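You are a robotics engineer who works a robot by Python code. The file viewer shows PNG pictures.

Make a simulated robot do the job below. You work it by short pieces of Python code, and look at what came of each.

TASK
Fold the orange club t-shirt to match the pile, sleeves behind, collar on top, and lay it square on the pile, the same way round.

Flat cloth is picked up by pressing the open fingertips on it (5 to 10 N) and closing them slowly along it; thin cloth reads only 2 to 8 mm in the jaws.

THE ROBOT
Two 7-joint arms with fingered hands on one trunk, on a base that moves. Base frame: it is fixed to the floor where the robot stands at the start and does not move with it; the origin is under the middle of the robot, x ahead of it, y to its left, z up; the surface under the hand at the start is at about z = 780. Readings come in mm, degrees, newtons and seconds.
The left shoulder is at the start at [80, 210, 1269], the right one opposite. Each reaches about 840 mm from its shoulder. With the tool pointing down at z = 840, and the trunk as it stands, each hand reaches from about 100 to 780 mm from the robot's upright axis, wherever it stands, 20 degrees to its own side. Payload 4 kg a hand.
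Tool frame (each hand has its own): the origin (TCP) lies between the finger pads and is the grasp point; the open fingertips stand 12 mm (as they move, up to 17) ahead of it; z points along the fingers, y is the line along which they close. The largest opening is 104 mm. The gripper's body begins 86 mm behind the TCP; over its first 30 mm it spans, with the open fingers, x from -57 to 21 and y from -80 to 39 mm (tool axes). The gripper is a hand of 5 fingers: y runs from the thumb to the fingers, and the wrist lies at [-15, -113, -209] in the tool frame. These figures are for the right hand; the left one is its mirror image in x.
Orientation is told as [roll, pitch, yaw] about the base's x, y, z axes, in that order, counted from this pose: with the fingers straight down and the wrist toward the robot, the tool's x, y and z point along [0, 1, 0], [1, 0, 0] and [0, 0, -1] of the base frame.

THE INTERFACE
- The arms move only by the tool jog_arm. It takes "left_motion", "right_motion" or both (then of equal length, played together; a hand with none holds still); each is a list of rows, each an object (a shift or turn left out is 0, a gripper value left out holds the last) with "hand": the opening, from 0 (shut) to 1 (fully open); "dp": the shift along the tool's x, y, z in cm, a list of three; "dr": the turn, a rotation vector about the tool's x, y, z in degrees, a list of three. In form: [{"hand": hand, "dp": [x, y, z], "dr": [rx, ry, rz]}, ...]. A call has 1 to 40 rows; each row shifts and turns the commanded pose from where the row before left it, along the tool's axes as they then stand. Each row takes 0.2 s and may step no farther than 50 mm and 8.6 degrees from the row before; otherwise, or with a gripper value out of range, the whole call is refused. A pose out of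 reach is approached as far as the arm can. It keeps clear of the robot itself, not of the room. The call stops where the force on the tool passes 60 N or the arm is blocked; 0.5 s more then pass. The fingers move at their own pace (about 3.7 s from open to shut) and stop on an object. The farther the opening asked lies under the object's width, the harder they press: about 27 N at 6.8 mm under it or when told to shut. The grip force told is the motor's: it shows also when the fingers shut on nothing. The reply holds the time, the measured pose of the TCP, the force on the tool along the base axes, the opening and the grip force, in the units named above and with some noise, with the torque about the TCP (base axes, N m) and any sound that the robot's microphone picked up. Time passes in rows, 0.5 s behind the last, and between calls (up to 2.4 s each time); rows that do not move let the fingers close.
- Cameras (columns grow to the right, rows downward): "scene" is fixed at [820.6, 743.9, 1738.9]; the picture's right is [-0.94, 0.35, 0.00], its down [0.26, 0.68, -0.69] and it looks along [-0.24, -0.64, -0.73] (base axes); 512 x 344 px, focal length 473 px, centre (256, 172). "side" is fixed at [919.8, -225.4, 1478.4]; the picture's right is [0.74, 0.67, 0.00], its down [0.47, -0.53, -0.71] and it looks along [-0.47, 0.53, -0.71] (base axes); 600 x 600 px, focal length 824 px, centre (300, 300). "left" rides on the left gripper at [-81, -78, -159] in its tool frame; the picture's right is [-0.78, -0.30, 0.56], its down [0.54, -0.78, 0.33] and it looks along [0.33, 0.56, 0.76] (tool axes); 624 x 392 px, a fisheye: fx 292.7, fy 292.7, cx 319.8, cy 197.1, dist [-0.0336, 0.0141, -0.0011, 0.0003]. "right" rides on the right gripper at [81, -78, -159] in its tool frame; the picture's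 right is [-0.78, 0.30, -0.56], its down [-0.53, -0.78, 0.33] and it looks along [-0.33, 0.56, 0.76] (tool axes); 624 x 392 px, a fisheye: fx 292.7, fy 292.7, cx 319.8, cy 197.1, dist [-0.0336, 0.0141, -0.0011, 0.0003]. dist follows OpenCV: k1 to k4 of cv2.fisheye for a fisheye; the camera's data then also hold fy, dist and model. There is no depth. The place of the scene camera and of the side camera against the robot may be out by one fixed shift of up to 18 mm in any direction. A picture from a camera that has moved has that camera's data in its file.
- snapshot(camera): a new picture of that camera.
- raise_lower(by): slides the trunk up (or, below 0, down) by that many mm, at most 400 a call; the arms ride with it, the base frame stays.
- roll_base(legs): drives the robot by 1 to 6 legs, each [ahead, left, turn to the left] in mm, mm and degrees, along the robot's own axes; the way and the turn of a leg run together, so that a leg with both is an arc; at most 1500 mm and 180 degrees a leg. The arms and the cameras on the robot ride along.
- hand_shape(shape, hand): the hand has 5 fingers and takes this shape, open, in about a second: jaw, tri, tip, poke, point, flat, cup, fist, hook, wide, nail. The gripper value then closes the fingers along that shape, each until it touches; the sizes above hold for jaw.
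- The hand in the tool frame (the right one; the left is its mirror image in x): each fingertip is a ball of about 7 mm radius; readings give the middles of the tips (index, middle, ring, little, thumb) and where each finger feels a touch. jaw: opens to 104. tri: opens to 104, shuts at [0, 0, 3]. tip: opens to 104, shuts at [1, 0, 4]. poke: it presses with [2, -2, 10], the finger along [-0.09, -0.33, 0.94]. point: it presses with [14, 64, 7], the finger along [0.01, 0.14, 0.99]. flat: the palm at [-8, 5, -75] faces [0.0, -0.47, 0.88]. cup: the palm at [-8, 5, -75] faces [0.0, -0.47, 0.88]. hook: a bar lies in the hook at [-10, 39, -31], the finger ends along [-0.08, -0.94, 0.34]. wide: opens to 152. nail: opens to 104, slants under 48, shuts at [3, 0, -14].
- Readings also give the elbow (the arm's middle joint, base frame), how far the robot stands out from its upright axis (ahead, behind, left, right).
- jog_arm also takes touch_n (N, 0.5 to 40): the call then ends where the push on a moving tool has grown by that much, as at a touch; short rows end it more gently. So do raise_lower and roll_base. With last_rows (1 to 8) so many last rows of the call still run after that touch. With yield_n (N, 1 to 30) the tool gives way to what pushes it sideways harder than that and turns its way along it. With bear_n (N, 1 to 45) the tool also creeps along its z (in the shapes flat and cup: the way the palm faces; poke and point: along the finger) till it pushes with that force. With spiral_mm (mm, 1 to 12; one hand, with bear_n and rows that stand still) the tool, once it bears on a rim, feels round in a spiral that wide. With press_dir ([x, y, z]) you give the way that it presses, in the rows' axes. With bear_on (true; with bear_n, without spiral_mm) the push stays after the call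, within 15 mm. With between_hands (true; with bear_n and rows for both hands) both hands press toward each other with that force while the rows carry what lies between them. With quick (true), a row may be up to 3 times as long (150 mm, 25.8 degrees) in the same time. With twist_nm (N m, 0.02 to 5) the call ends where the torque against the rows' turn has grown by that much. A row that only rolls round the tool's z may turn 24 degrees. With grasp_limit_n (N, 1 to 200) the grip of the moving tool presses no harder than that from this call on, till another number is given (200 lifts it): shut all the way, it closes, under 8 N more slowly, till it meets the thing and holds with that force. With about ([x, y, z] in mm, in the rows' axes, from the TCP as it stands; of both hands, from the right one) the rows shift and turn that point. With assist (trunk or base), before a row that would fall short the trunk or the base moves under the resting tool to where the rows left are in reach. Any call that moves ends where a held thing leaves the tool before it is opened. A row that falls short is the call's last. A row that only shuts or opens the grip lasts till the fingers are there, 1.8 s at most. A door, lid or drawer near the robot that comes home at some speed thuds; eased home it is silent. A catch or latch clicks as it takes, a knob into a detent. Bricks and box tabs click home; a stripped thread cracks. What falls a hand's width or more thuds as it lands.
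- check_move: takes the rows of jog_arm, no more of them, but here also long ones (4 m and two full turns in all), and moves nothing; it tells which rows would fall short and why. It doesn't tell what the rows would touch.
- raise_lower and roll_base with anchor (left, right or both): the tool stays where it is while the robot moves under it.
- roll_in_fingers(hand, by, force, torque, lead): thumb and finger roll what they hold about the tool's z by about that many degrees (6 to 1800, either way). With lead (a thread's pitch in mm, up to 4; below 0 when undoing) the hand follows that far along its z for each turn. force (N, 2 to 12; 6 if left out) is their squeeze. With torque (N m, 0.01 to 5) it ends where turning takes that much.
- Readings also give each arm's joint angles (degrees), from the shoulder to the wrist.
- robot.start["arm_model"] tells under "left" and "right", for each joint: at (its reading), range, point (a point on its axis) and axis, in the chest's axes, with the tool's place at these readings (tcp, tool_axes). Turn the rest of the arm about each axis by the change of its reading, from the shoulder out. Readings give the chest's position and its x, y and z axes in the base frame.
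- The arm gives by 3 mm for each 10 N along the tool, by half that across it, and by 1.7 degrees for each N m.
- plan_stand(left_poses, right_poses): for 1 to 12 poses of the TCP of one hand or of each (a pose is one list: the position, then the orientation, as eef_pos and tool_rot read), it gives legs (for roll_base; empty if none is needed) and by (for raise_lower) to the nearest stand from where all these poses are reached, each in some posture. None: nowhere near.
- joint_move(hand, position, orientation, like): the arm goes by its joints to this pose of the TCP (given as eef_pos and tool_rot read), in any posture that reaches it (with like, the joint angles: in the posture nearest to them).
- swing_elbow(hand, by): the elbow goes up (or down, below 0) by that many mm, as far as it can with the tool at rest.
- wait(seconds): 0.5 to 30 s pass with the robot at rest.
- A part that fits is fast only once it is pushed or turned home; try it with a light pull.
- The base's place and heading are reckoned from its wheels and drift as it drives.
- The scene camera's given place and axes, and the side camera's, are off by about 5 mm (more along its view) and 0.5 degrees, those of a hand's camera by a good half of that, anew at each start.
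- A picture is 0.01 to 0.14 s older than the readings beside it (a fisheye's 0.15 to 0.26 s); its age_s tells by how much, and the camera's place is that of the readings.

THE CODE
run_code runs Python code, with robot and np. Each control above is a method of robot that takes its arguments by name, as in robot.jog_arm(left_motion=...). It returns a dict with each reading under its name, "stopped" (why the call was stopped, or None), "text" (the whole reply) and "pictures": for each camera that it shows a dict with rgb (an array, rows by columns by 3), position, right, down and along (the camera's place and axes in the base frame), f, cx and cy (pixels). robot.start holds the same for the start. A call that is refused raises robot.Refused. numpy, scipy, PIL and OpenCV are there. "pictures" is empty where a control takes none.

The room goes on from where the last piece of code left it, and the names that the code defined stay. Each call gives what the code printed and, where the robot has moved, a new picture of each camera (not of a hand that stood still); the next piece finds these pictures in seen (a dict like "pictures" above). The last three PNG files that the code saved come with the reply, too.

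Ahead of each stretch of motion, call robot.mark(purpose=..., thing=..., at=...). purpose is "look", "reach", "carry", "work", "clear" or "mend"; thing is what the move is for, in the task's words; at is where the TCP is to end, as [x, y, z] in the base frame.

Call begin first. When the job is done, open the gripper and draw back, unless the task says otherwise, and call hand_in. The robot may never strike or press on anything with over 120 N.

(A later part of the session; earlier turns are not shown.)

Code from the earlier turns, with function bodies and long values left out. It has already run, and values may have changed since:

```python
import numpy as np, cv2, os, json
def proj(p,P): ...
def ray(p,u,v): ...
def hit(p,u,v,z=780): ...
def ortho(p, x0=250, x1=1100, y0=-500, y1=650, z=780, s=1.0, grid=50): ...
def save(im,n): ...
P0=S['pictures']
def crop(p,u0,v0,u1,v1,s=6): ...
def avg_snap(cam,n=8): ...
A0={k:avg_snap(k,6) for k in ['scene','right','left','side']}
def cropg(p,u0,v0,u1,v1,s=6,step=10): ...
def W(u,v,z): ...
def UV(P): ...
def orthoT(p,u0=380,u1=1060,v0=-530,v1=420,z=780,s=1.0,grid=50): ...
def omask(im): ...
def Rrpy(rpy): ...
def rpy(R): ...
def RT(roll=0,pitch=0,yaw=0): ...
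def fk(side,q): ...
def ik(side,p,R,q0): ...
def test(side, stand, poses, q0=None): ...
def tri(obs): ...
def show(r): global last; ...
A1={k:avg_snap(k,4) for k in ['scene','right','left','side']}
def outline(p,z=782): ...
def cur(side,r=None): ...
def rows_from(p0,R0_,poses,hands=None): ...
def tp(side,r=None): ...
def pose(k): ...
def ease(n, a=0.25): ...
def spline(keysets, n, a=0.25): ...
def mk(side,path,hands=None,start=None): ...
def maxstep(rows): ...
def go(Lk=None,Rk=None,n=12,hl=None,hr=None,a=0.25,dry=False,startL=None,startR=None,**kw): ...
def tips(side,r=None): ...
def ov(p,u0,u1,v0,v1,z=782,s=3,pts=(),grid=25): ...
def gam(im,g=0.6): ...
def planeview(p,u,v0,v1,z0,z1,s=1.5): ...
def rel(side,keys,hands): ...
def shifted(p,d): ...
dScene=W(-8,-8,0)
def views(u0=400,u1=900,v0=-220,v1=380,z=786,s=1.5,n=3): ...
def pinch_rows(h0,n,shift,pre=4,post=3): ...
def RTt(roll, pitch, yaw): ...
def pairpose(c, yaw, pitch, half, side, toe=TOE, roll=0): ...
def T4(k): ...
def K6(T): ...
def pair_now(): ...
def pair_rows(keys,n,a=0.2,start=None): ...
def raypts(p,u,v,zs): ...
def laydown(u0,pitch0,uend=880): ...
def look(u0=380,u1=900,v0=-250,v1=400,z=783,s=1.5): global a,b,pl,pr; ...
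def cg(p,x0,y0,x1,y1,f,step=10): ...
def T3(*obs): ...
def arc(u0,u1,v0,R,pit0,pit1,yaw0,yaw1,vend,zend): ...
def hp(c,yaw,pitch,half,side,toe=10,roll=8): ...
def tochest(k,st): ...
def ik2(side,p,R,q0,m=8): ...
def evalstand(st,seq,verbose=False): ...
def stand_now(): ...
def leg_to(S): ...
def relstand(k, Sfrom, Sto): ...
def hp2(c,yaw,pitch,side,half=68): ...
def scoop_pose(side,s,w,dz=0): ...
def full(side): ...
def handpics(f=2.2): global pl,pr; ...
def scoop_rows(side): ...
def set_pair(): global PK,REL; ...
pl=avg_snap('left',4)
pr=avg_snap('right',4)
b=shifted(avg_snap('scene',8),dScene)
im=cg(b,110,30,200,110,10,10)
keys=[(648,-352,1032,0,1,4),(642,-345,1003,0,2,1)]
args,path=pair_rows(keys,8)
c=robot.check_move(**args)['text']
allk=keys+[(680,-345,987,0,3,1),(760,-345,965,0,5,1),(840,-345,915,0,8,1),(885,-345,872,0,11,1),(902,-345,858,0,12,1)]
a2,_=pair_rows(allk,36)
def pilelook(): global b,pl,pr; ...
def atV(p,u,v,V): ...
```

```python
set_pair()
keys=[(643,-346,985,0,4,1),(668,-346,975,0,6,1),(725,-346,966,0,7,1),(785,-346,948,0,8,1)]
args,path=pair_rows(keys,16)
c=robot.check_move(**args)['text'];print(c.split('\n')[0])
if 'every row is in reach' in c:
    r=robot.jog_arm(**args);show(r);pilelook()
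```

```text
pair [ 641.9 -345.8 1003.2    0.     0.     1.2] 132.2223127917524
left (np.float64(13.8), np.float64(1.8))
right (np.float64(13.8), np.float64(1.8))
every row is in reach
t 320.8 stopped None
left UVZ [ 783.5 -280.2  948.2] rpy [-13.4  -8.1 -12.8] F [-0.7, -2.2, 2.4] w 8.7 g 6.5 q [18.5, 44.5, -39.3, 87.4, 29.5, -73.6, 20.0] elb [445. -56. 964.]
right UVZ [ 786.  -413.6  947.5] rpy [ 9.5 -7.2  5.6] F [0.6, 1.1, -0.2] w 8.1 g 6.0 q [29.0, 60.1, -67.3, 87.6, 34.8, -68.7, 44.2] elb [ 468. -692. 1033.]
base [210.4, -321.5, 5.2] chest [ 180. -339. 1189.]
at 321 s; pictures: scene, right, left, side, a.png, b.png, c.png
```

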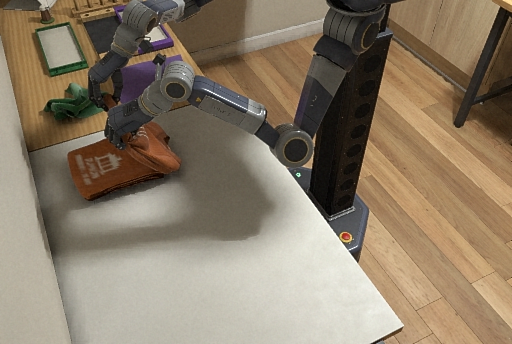

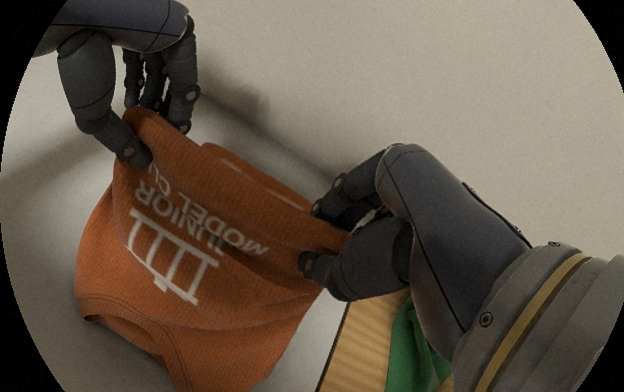

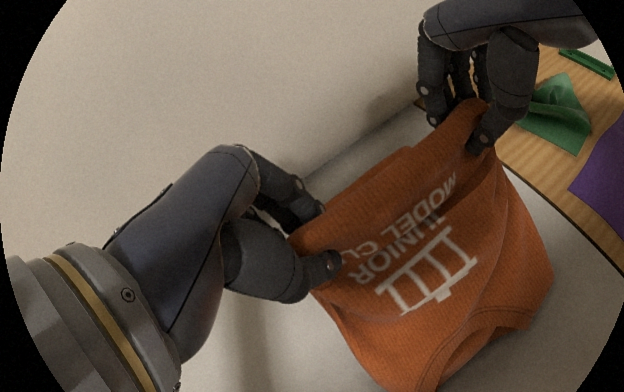

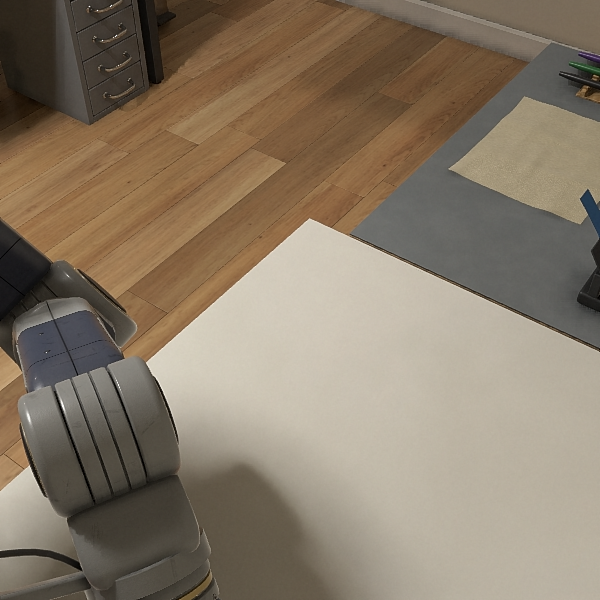

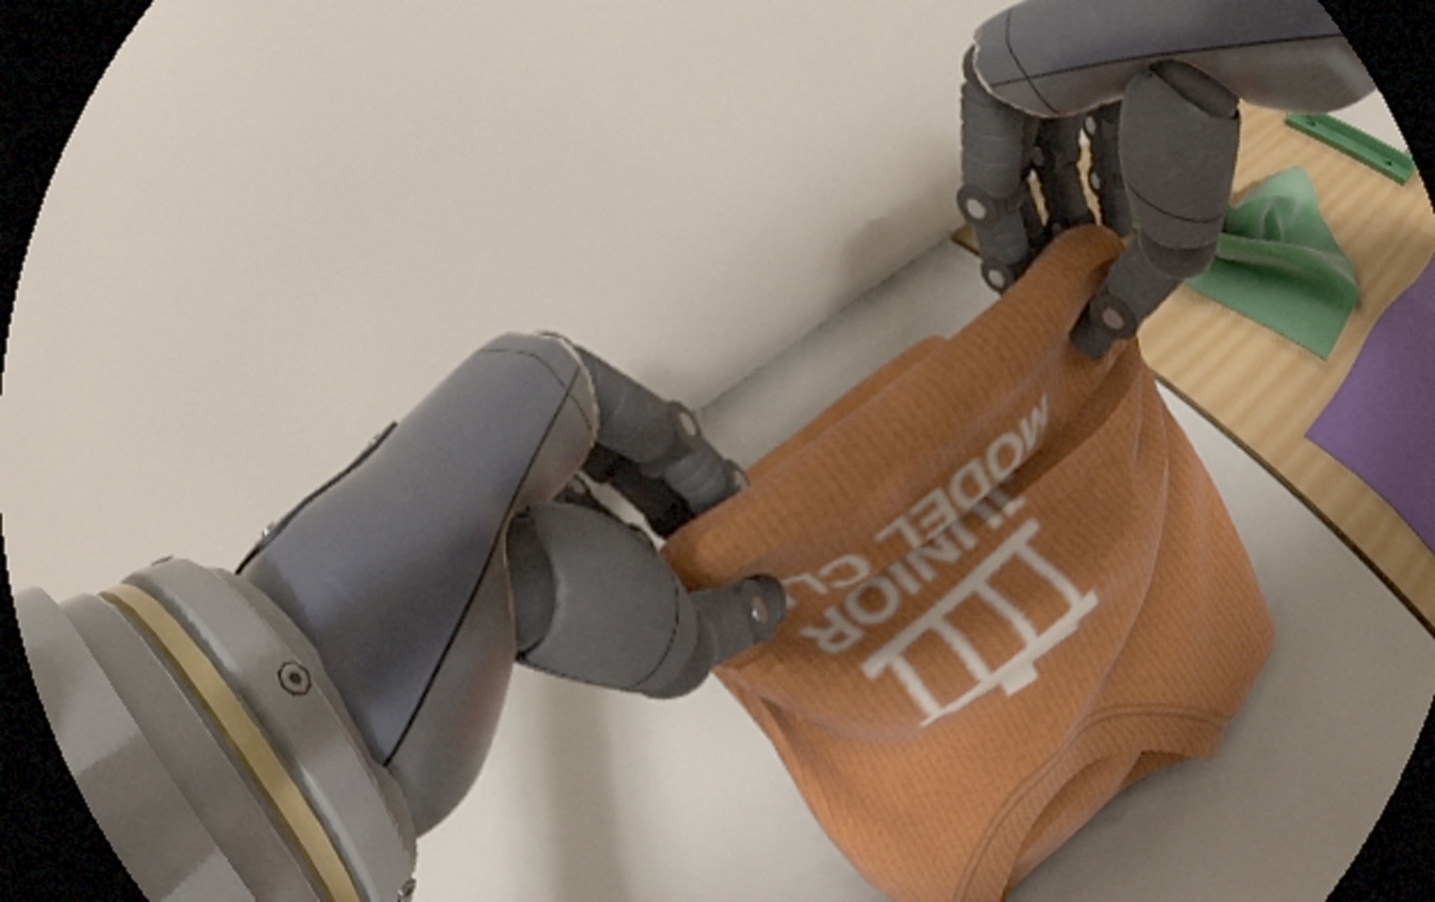

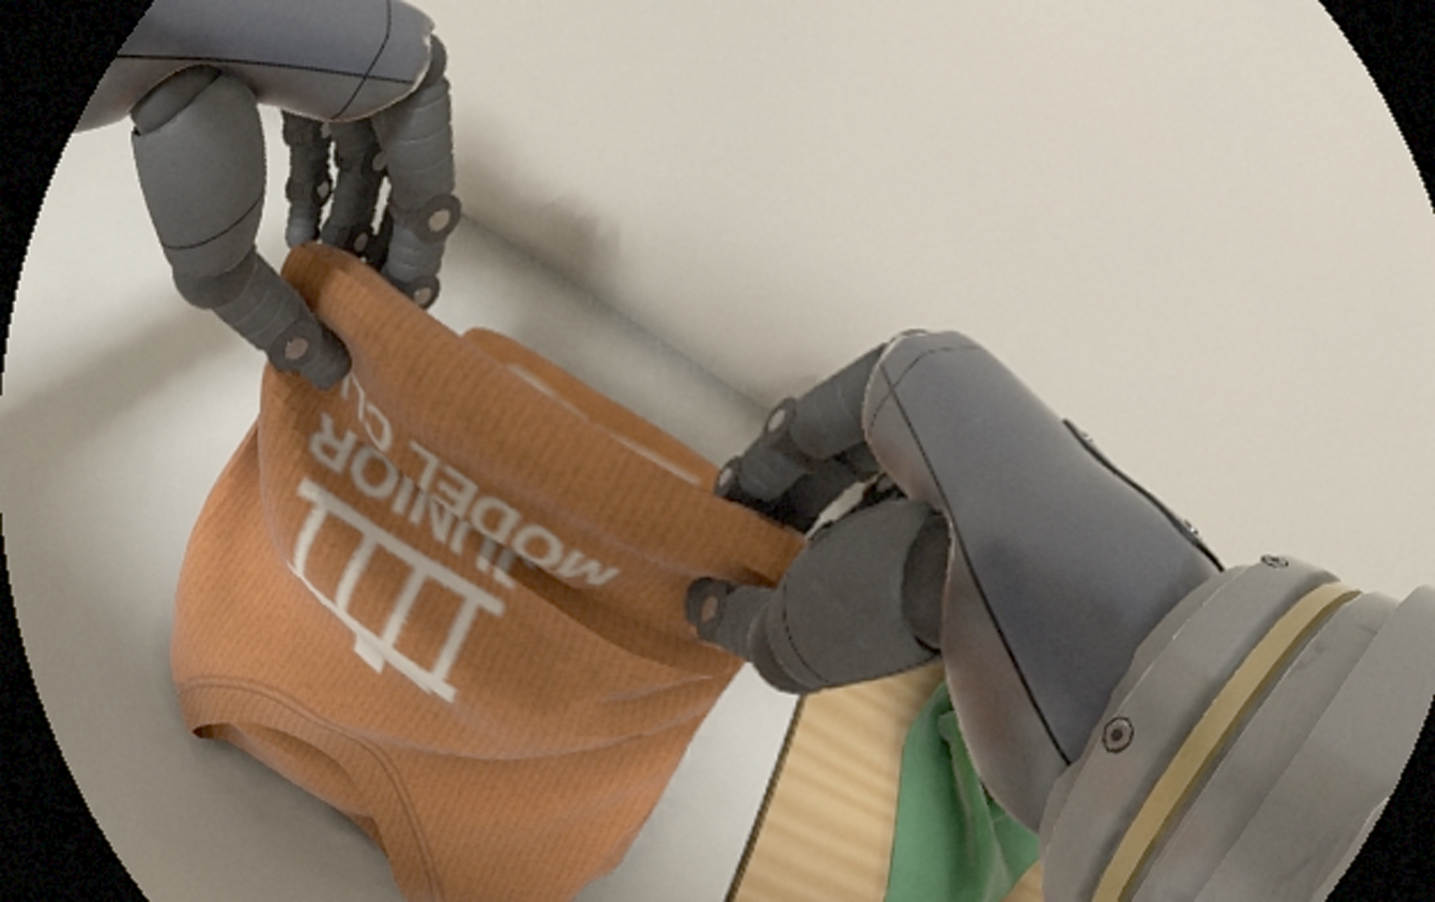

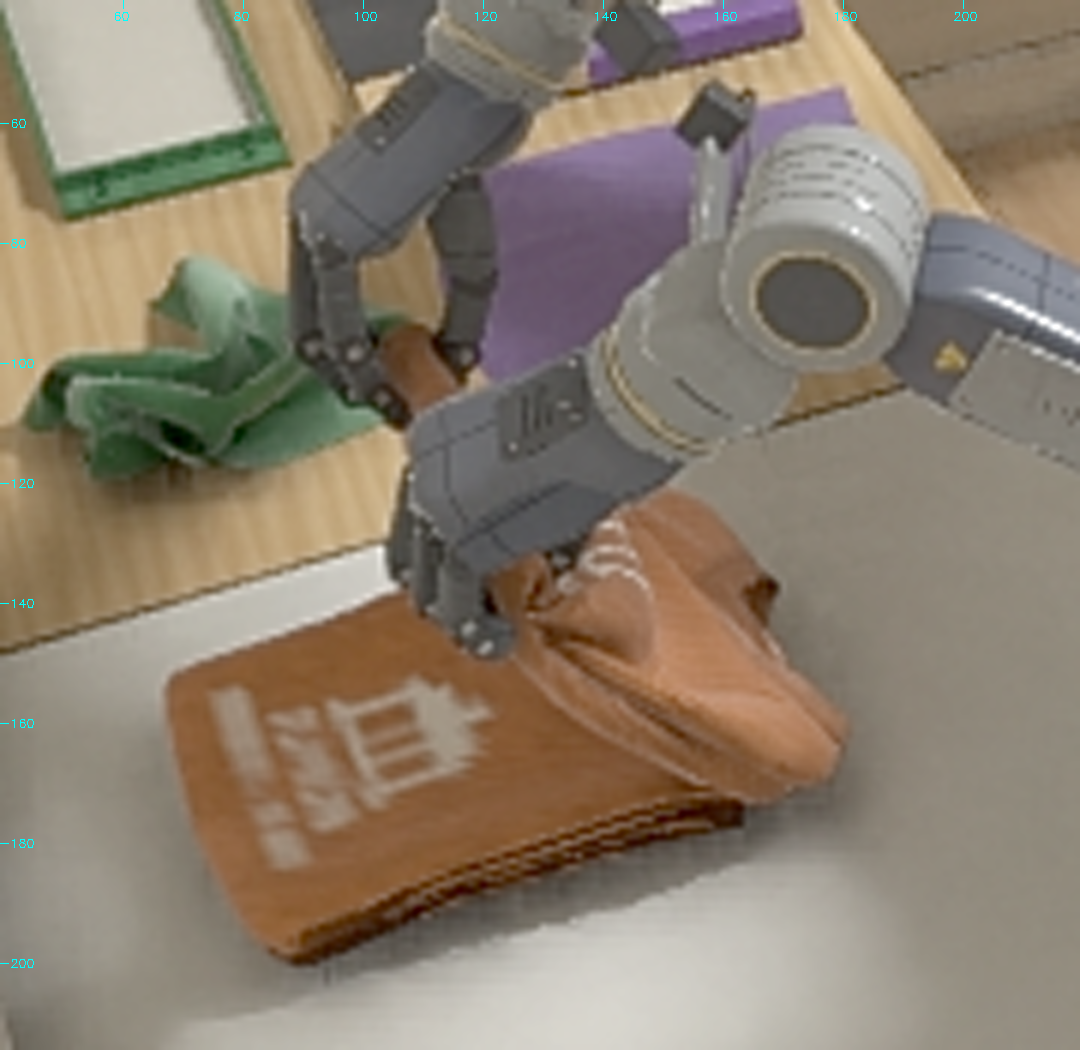

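```python
set_pair()
keys=[(840,-347,912,0,2,1),(884,-347,866,0,4,1)]
args,path=pair_rows(keys,12)
c=robot.check_move(**args)['text'];print(c.split('\n')[0])
if 'every row is in reach' in c:
    r=robot.jog_arm(**args);show(r);pilelook();print(r['left_fingertips'],r['right_fingertips'])
```

```text
pair [ 784.7 -346.9  947.8    0.     0.     1. ] 133.37713447214264
left (np.float64(12.8), np.float64(0.4))
right (np.float64(12.7), np.float64(0.4))
every row is in reach
t 323.8 stopped None
left UVZ [ 883.1 -279.7  866.1] rpy [-14.2  -4.2 -12.6] F [-0.1, -2.0, 3.2] w 9.0 g 6.9 q [8.4, 55.1, -35.5, 48.7, 37.8, -54.6, 7.5] elb [ 492.  -86. 1004.]
right UVZ [ 884.6 -412.8  866. ] rpy [10.2 -3.2  5.5] F [0.6, -0.2, -1.4] w 5.5 g 6.5 q [14.1, 63.5, -63.6, 49.9, 44.1, -50.3, 29.5] elb [ 506. -633. 1048.]
base [210.4, -321.5, 5.2] chest [ 181. -338. 1189.]
[[-6.1, 11.8, 4.1], [10.4, 13.0, 2.6], [27.3, 7.0, 1.1], [41.2, 9.3, -12.3], [-1.4, -8.5, 2.4]] [[6.8, 11.2, 5.0], [-11.0, 13.4, 4.3], [-27.0, 6.6, 0.6], [-42.9, 7.7, -11.9], [0.0, -9.5, 2.9]]
at 324 s; pictures: scene, right, left, side, a.png, b.png, c.png
```

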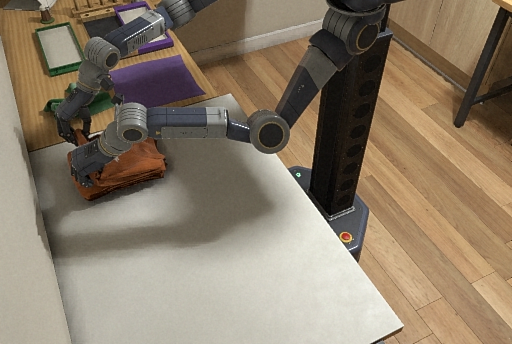

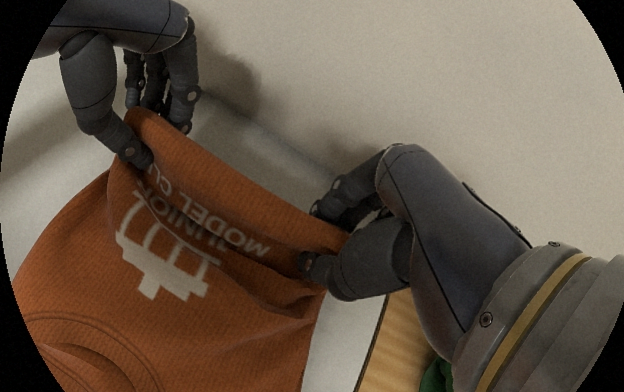

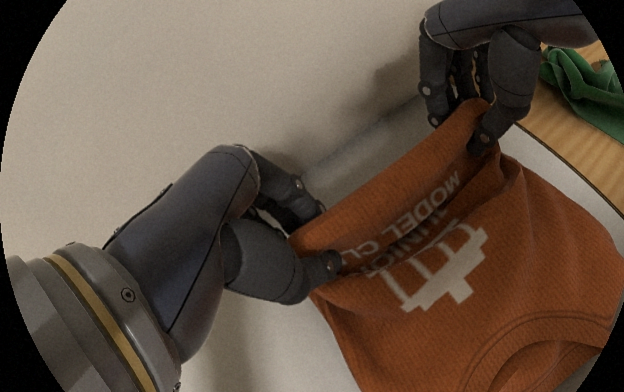

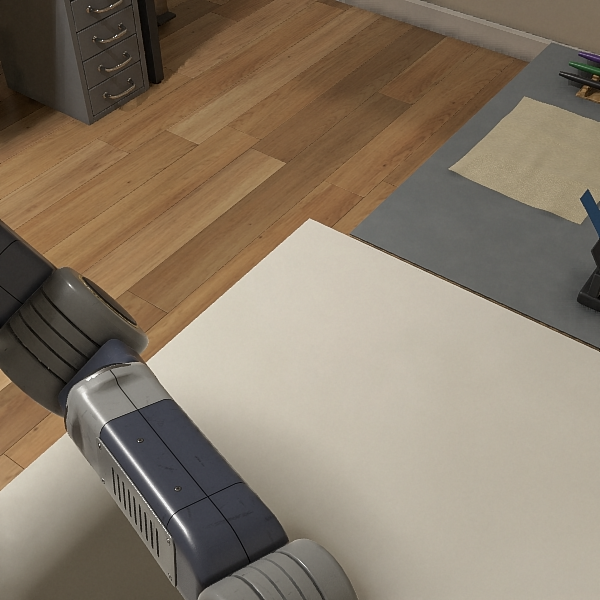

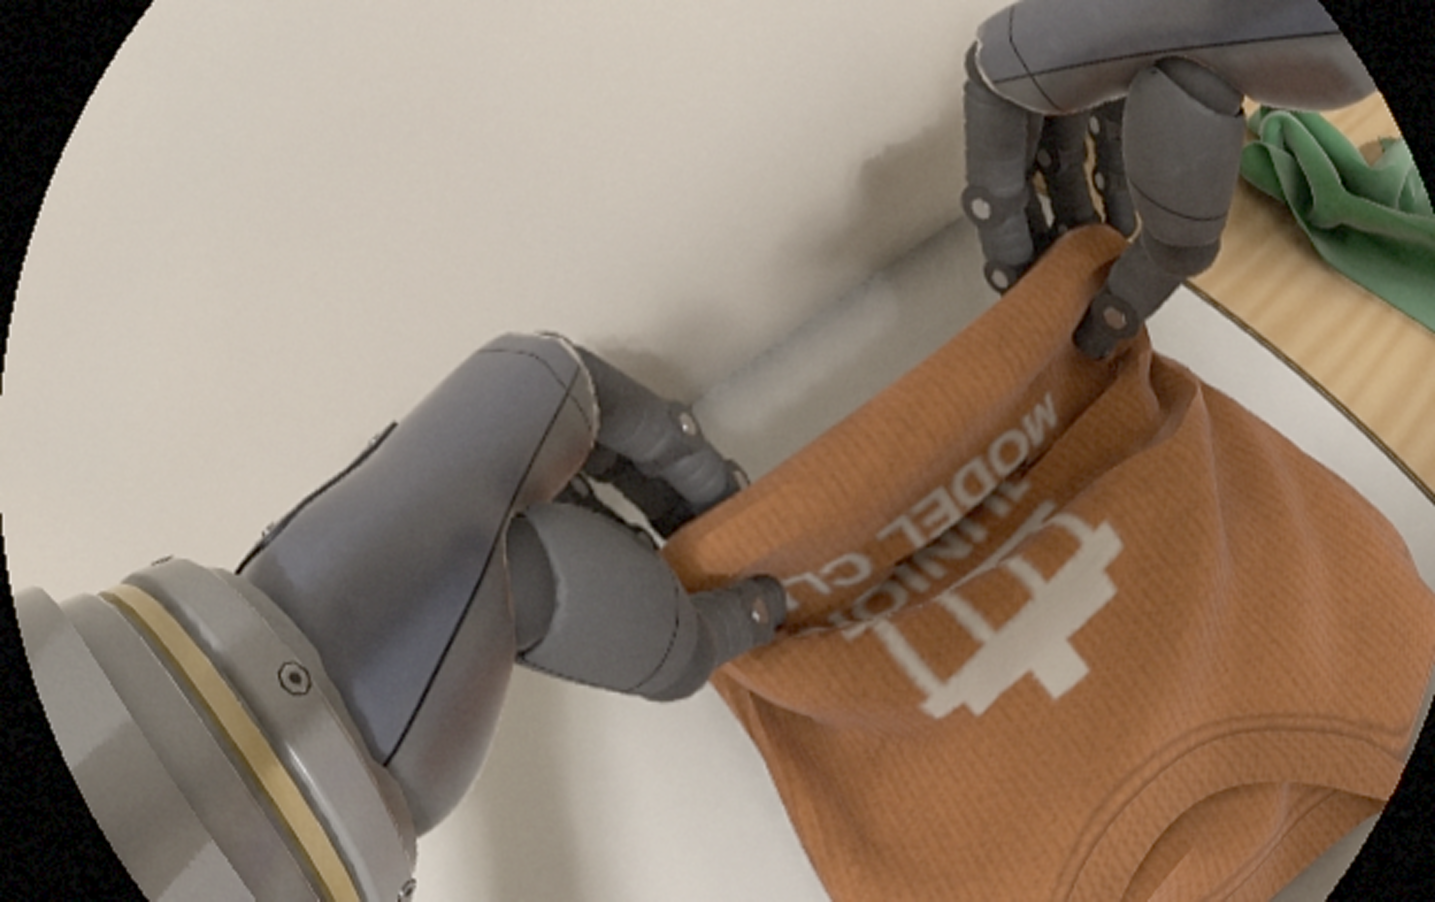

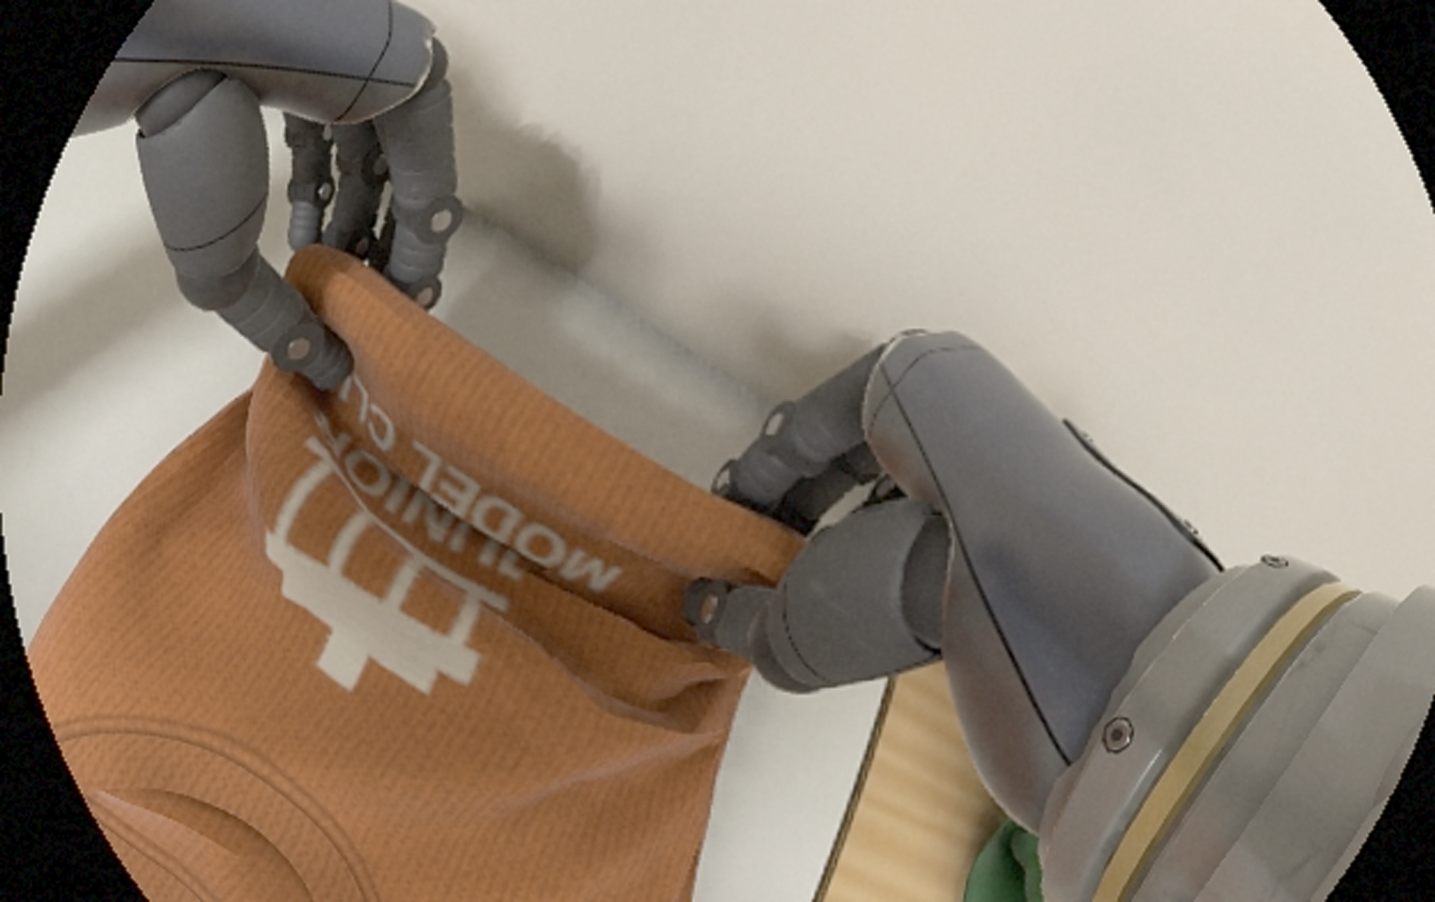

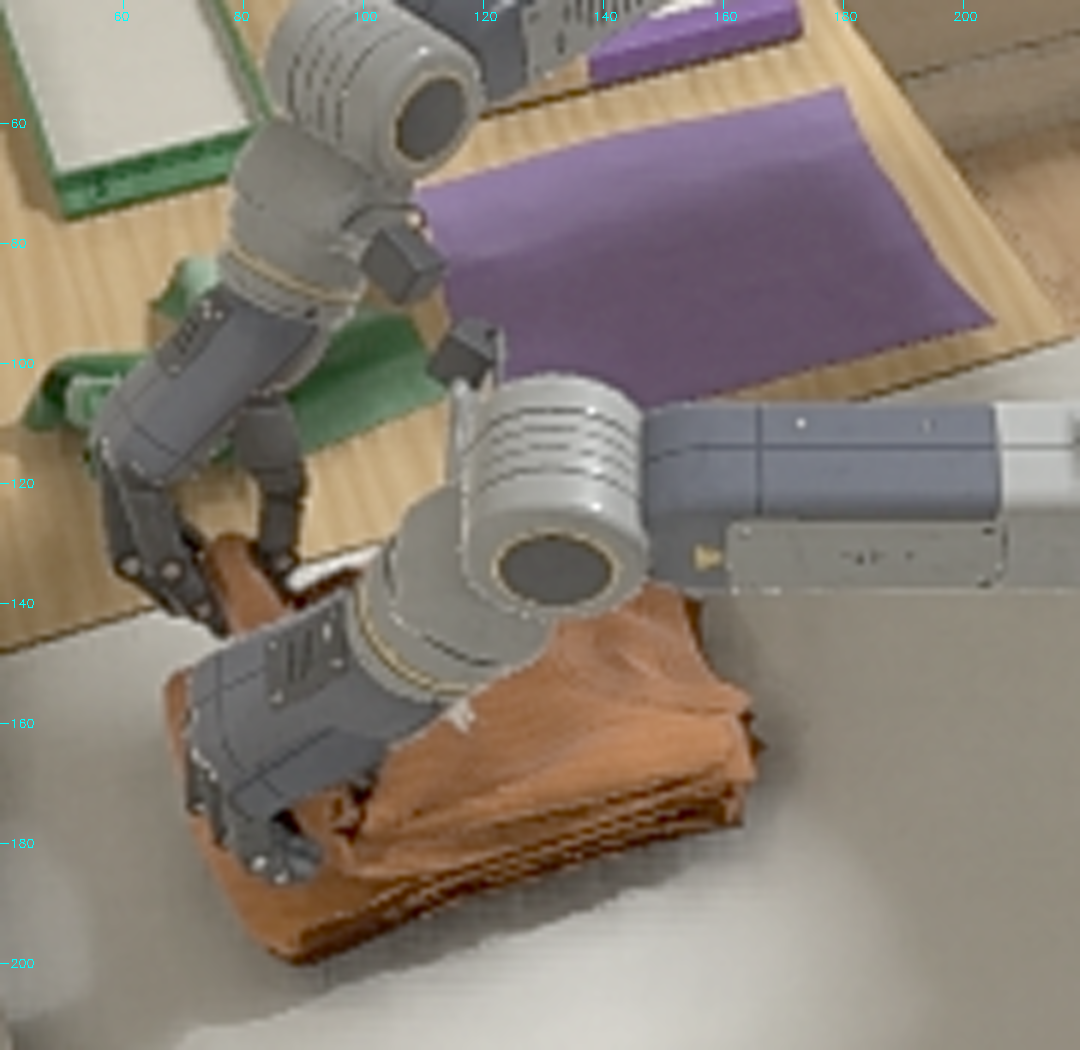

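```python
pl=avg_snap('left',6);pr=avg_snap('right',6)
def outline(im,u1,v1,s):
    pts=[(699,-290),(722,-252),(925,-254),(936,-275),(942,-345),(937,-430),(925,-440),(722,-446),(699,-397),(707,-345)]
    P=np.array([[(v1-v)*s,(u1-u)*s] for u,v in pts],np.int32);im=im.copy();cv2.polylines(im,[P],True,(0,255,0),1);return im
save(np.hstack([outline(gam(orthoT(p,670,970,-490,-210,838,2.5,25)),970,-210,2.5) for p in (pl,pr)]),'a.png')
save(outline(gam(orthoT(b,670,970,-490,-210,832,3,25)),970,-210,3),'b.png')
T3((pl,(1062/2.3,698/2.3)),(pr,(352/2.3,693/2.3)),(b,(117.5,161)))
T3((pl,(1085/2.3,673/2.3)),(pr,(367/2.3,660/2.3)))
```

```text
[ 809.5 -336.   817.9] [array([-2.6, -5.2]), array([ 3.9, -5.2]), array([ 3.5, -0.6])]
[ 808.1 -339.2  849.3] [array([-4.1, -5.7]), array([-4.,  6.])]
at 324 s; pictures: a.png, b.png
```

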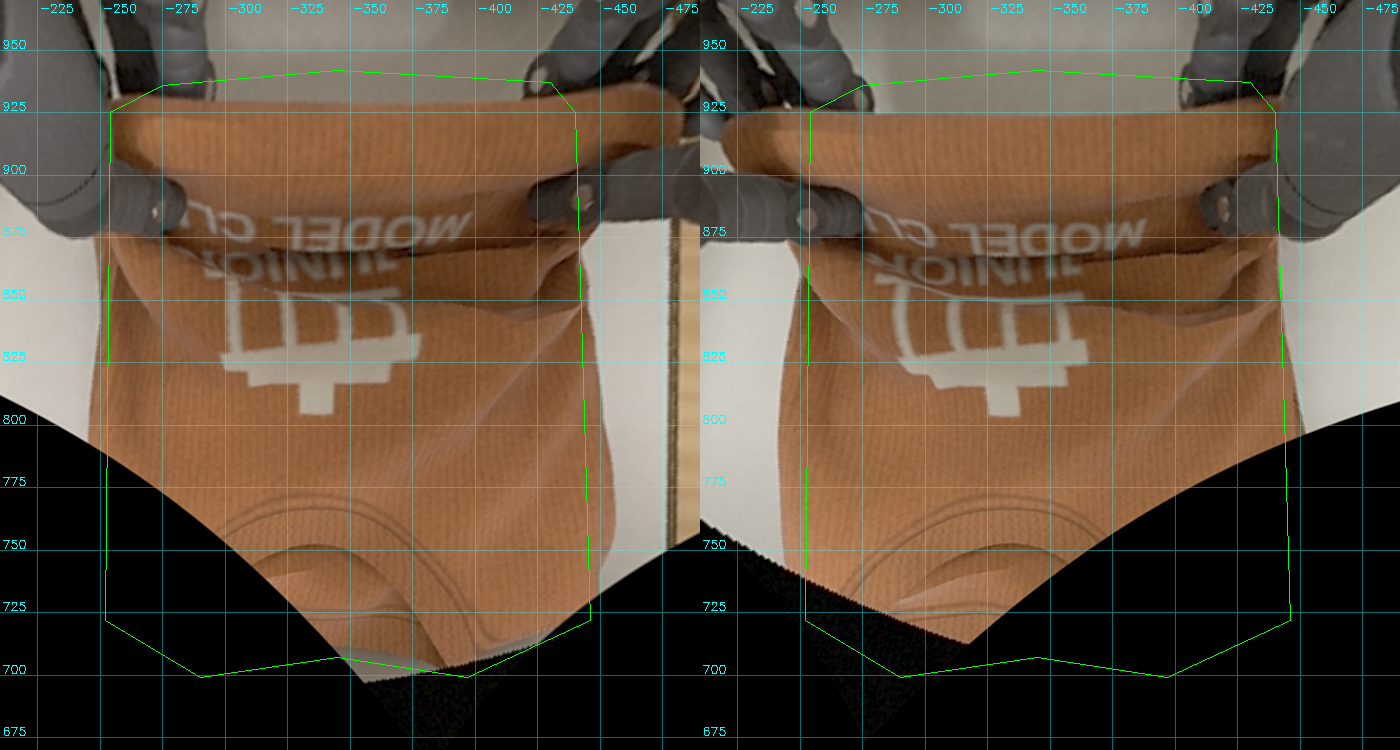

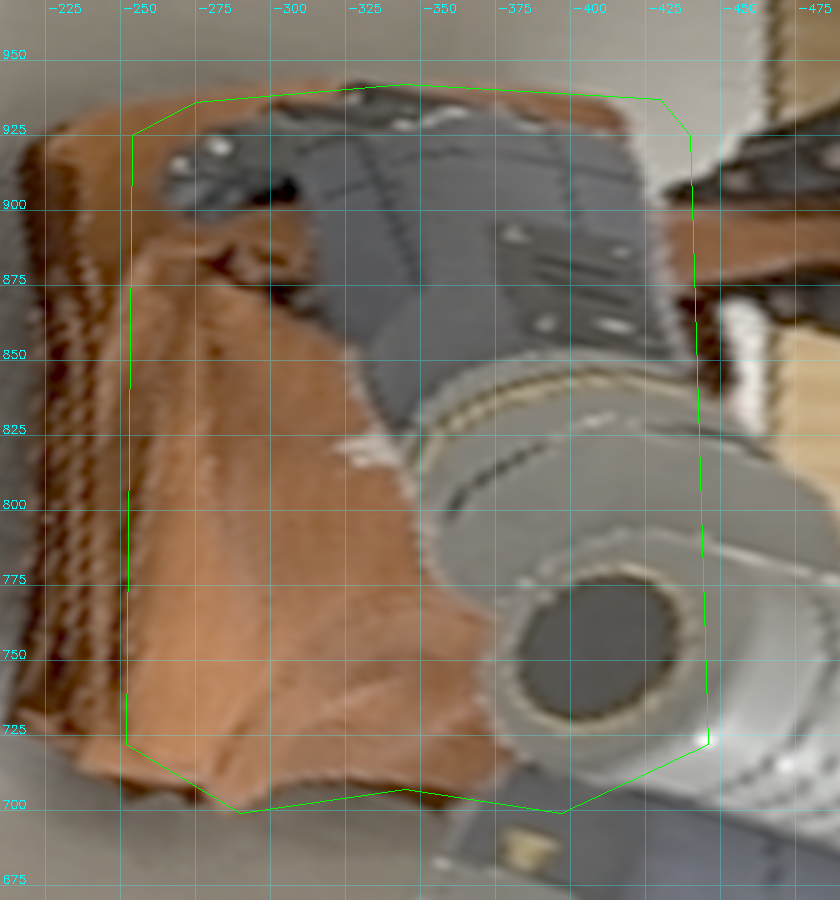

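```python
set_pair()
args,path=pair_rows([(896,-348,856,0,0,1),(903,-348,848,0,0,1)],5)
c=robot.check_move(**args)['text'];print(c.split('\n')[0])
if 'every row is in reach' in c:
    r=robot.jog_arm(**args);show(r)
    robot.mark(purpose='clear',thing='orange club t-shirt',at=list(W(925,-281,855)))
    hands=[0.14,0.2,0.26,0.32,0.38,0.42,0.42]
    kk=[(2,0,0,0,-1,0),(5,0,1,0,-2,0),(8,0,1,0,-3.5,0),(11,0,2,0,-5,0),(14,0,3,0,-6.5,0),(17,0,4,0,-8,0),(19,0,5,0,-8.5,0)]
    L=rel('left',kk,hands);R=rel('right',kk,hands)
    c=robot.check_move(left_motion=L,right_motion=R)['text'];print(c.split('\n')[0])
    if 'every row is in reach' in c:
        r=robot.jog_arm(left_motion=L,right_motion=R);show(r);print(tips('left').round(),tips('right').round())
    pilelook()
```

```text
pair [ 8.838e+02 -3.462e+02  8.660e+02  0.000e+00  0.000e+00  6.000e-01] 133.1589651506799
left (np.float64(6.1), np.float64(0.2))
right (np.float64(6.3), np.float64(0.2))
every row is in reach
t 325.4 stopped None
left UVZ [ 900.9 -281.4  848.7] rpy [-14.2  -4.1 -12.1] F [0.6, -4.6, 2.7] w 8.3 g 6.1 q [5.4, 57.8, -34.3, 39.2, 39.8, -49.5, 4.3] elb [ 501.  -98. 1015.]
right UVZ [ 903.9 -415.   848.8] rpy [10.2 -3.2  5.5] F [-1.2, 1.1, 1.0] w 5.5 g 12.1 q [9.8, 64.7, -61.8, 39.7, 47.2, -45.6, 24.1] elb [ 513. -615. 1052.]
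base [210.4, -321.5, 5.2] chest [ 180. -339. 1189.]
every row is in reach
t 327.4 stopped None
left UVZ [ 920.8 -281.   853.4] rpy [-14.4 -12.3 -12.1] F [-0.1, -2.7, 0.3] w 47.6 g 0.1 q [6.6, 55.9, -35.5, 40.1, 41.9, -40.3, 1.1] elb [ 495.  -92. 1007.]
right UVZ [ 923.4 -415.2  852.9] rpy [ 10.  -11.4   5.8] F [0.6, -1.2, 0.3] w 47.8 g 0.0 q [11.4, 63.2, -64.3, 41.4, 43.0, -36.6, 27.1] elb [ 509. -622. 1045.]
base [210.4, -321.5, 5.2] chest [ 181. -339. 1188.]
[[ 948. -294.  857.]
 [ 952. -278.  854.]
 [ 955. -262.  853.]
 [ 960. -244.  860.]
 [ 889. -275.  843.]] [[ 952. -405.  856.]
 [ 953. -423.  853.]
 [ 956. -439.  854.]
 [ 958. -456.  864.]
 [ 890. -419.  843.]]
at 328 s; pictures: scene, right, left, side, a.png, b.png, c.png
```

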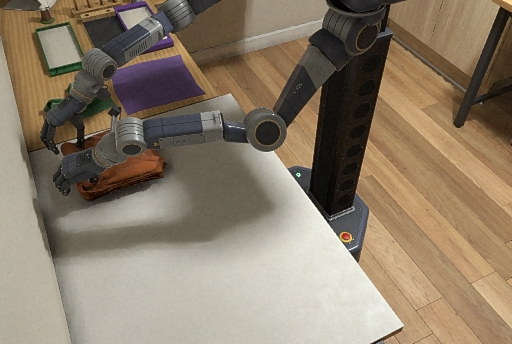

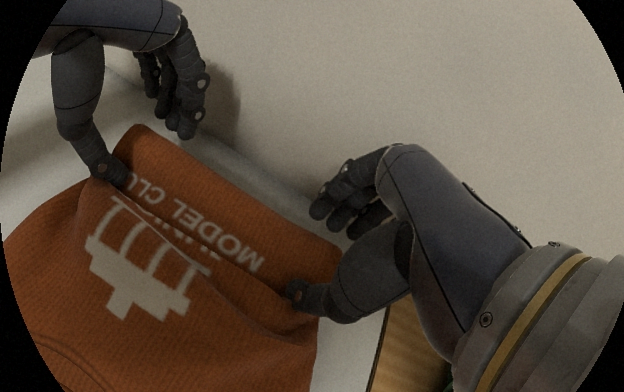

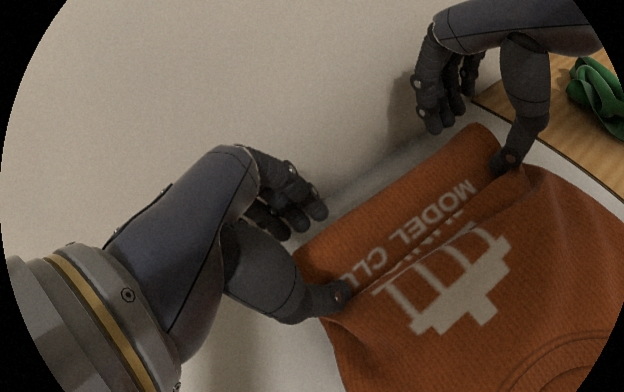

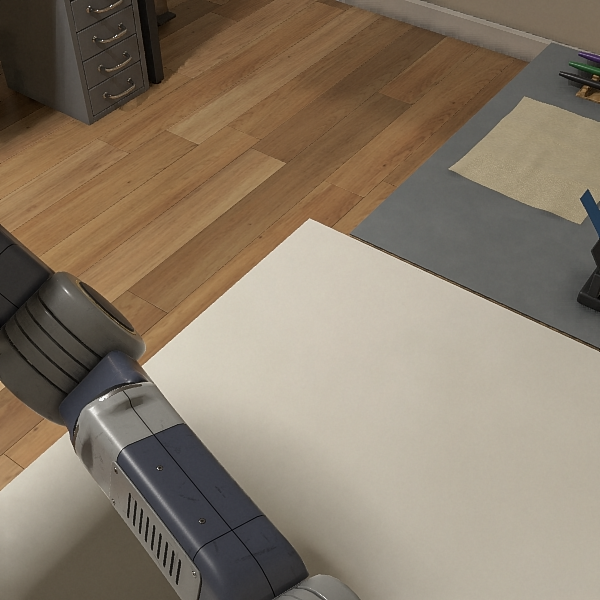

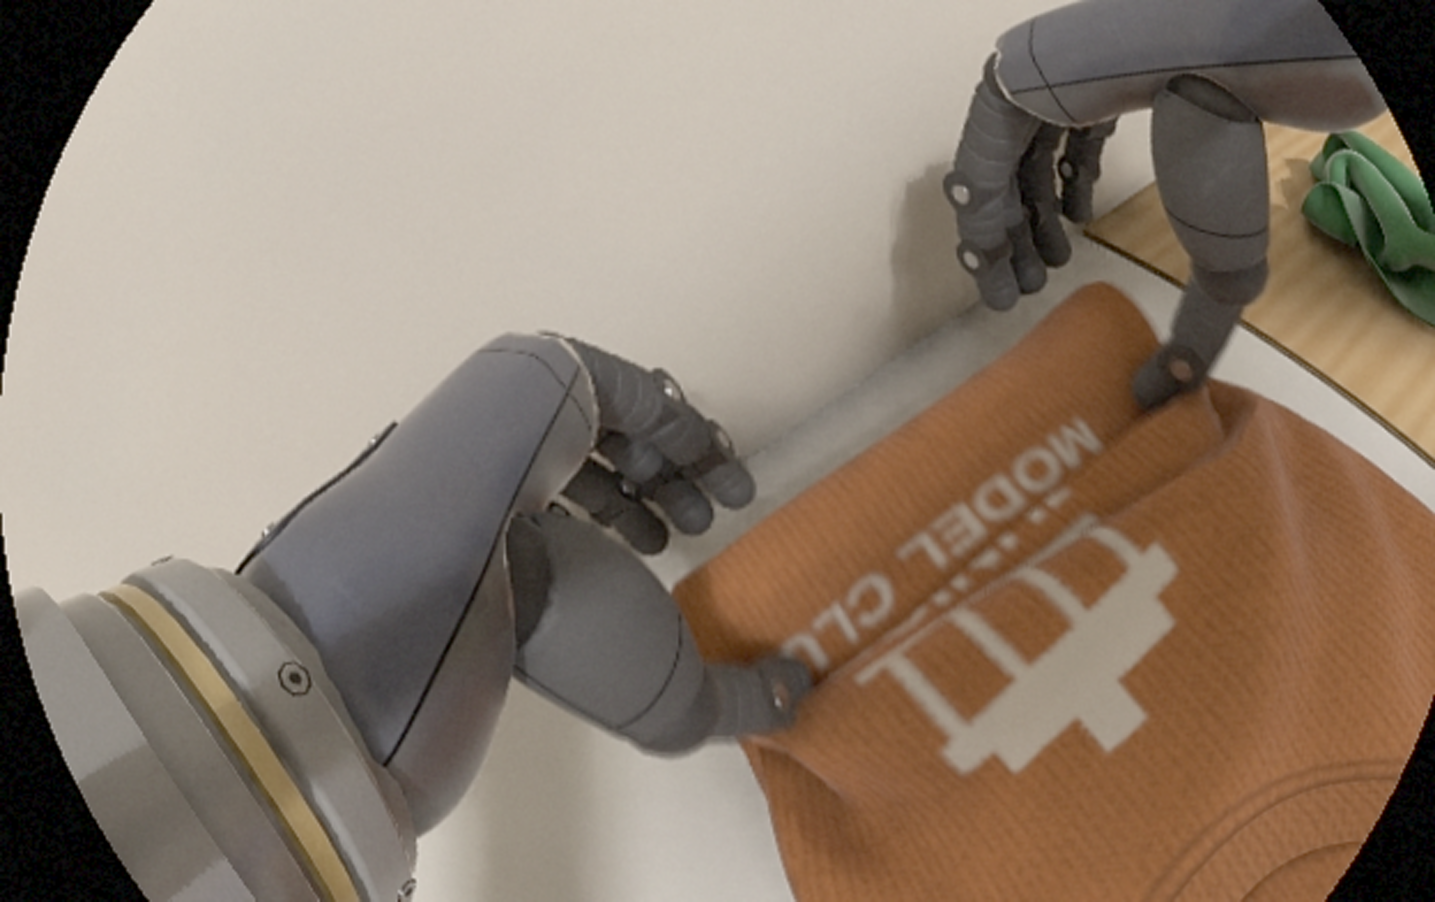

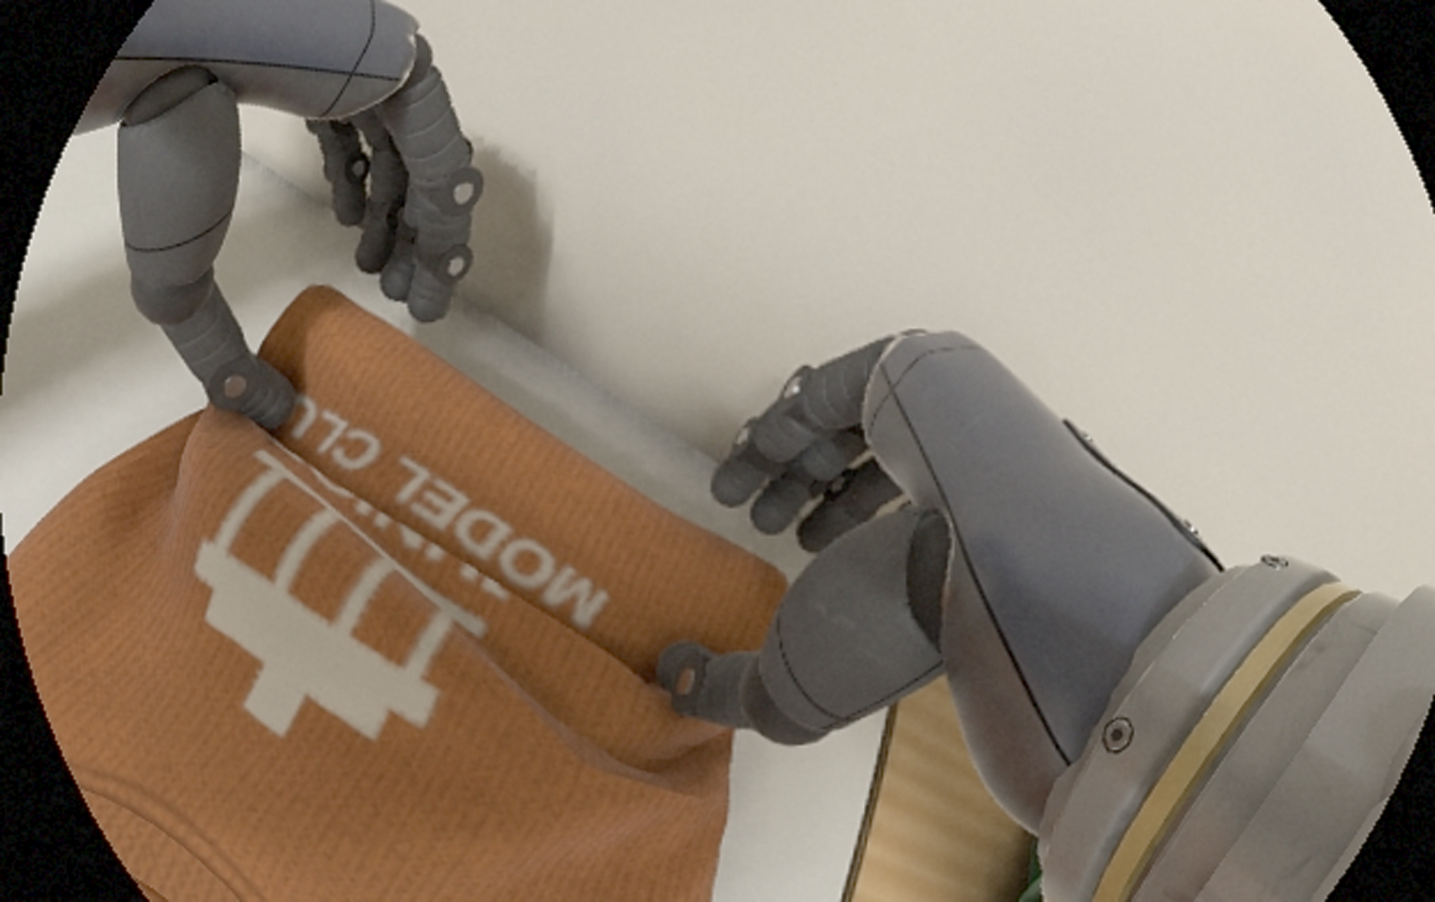

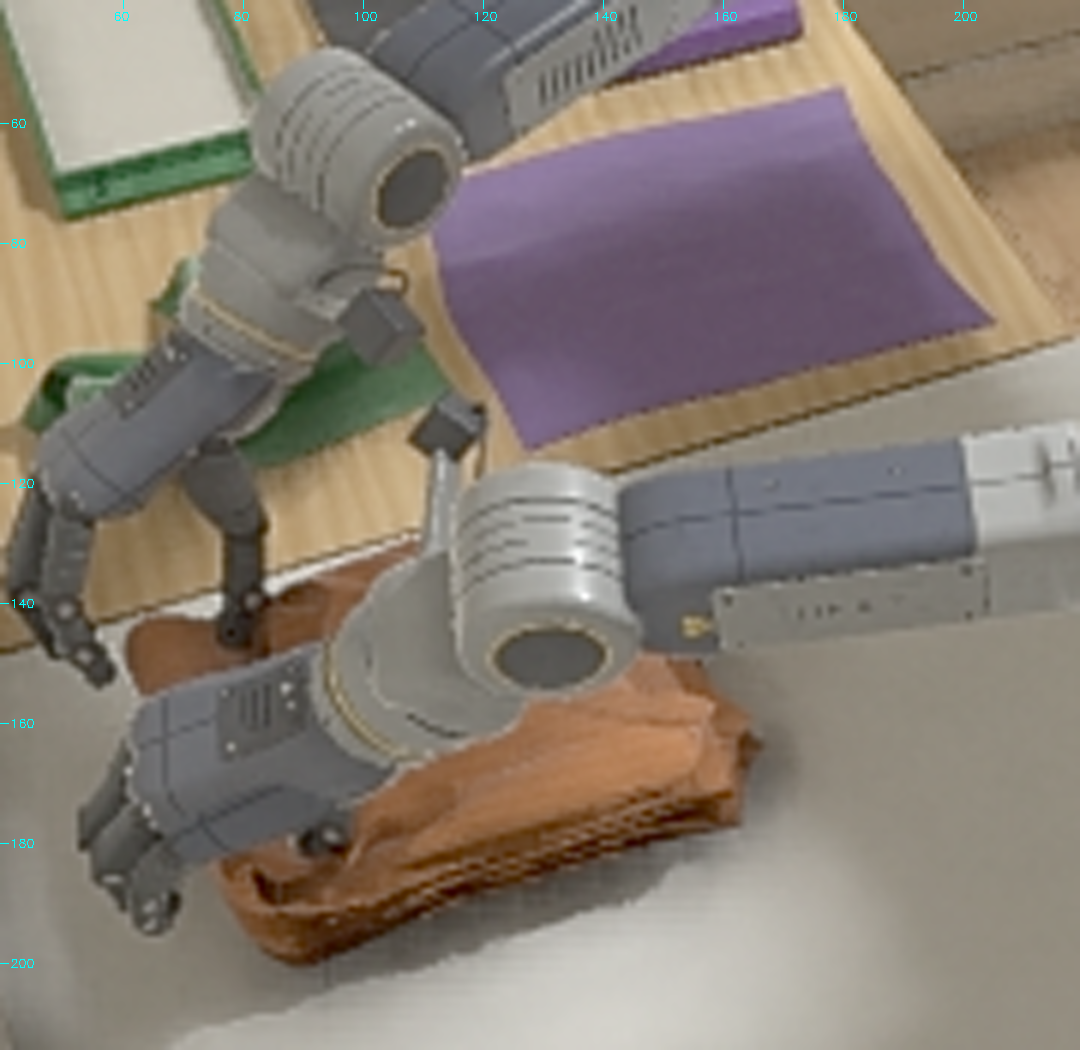

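```python
robot.mark(purpose='clear',thing='orange club t-shirt',at=list(W(770,-260,965)))
l0,r0_=tp('left'),tp('right')
r=go([l0+[0,0,35,0,0,0],(860,-268,945,-10,-8,-10),(775,-258,965,-6,-4,-8)],[r0_+[0,0,35,0,0,0],(860,-428,945,8,-8,6),(775,-438,965,6,-4,8)],n=12)
pilelook()
```

```text
left max step (np.float64(23.7), np.float64(2.2))
right max step (np.float64(24.5), np.float64(1.3))
every row is in reach
t 330.9 stopped None
left UVZ [ 774.  -258.1  964.2] rpy [-6.  -4.3 -8. ] F [3.7, -2.6, 1.7] w 43.5 g 0.1 q [17.9, 49.1, -41.7, 89.7, 23.5, -84.3, 26.3] elb [462. -52. 982.]
right UVZ [ 774.1 -438.3  964. ] rpy [ 6.2 -4.2  7.7] F [0.7, -0.6, 0.7] w 43.9 g 0.0 q [31.6, 63.9, -67.0, 89.2, 40.5, -73.9, 39.8] elb [ 470. -706. 1051.]
base [210.4, -321.5, 5.2] chest [ 180. -339. 1189.]
at 331 s; pictures: scene, right, left, side, a.png, b.png, c.png
```

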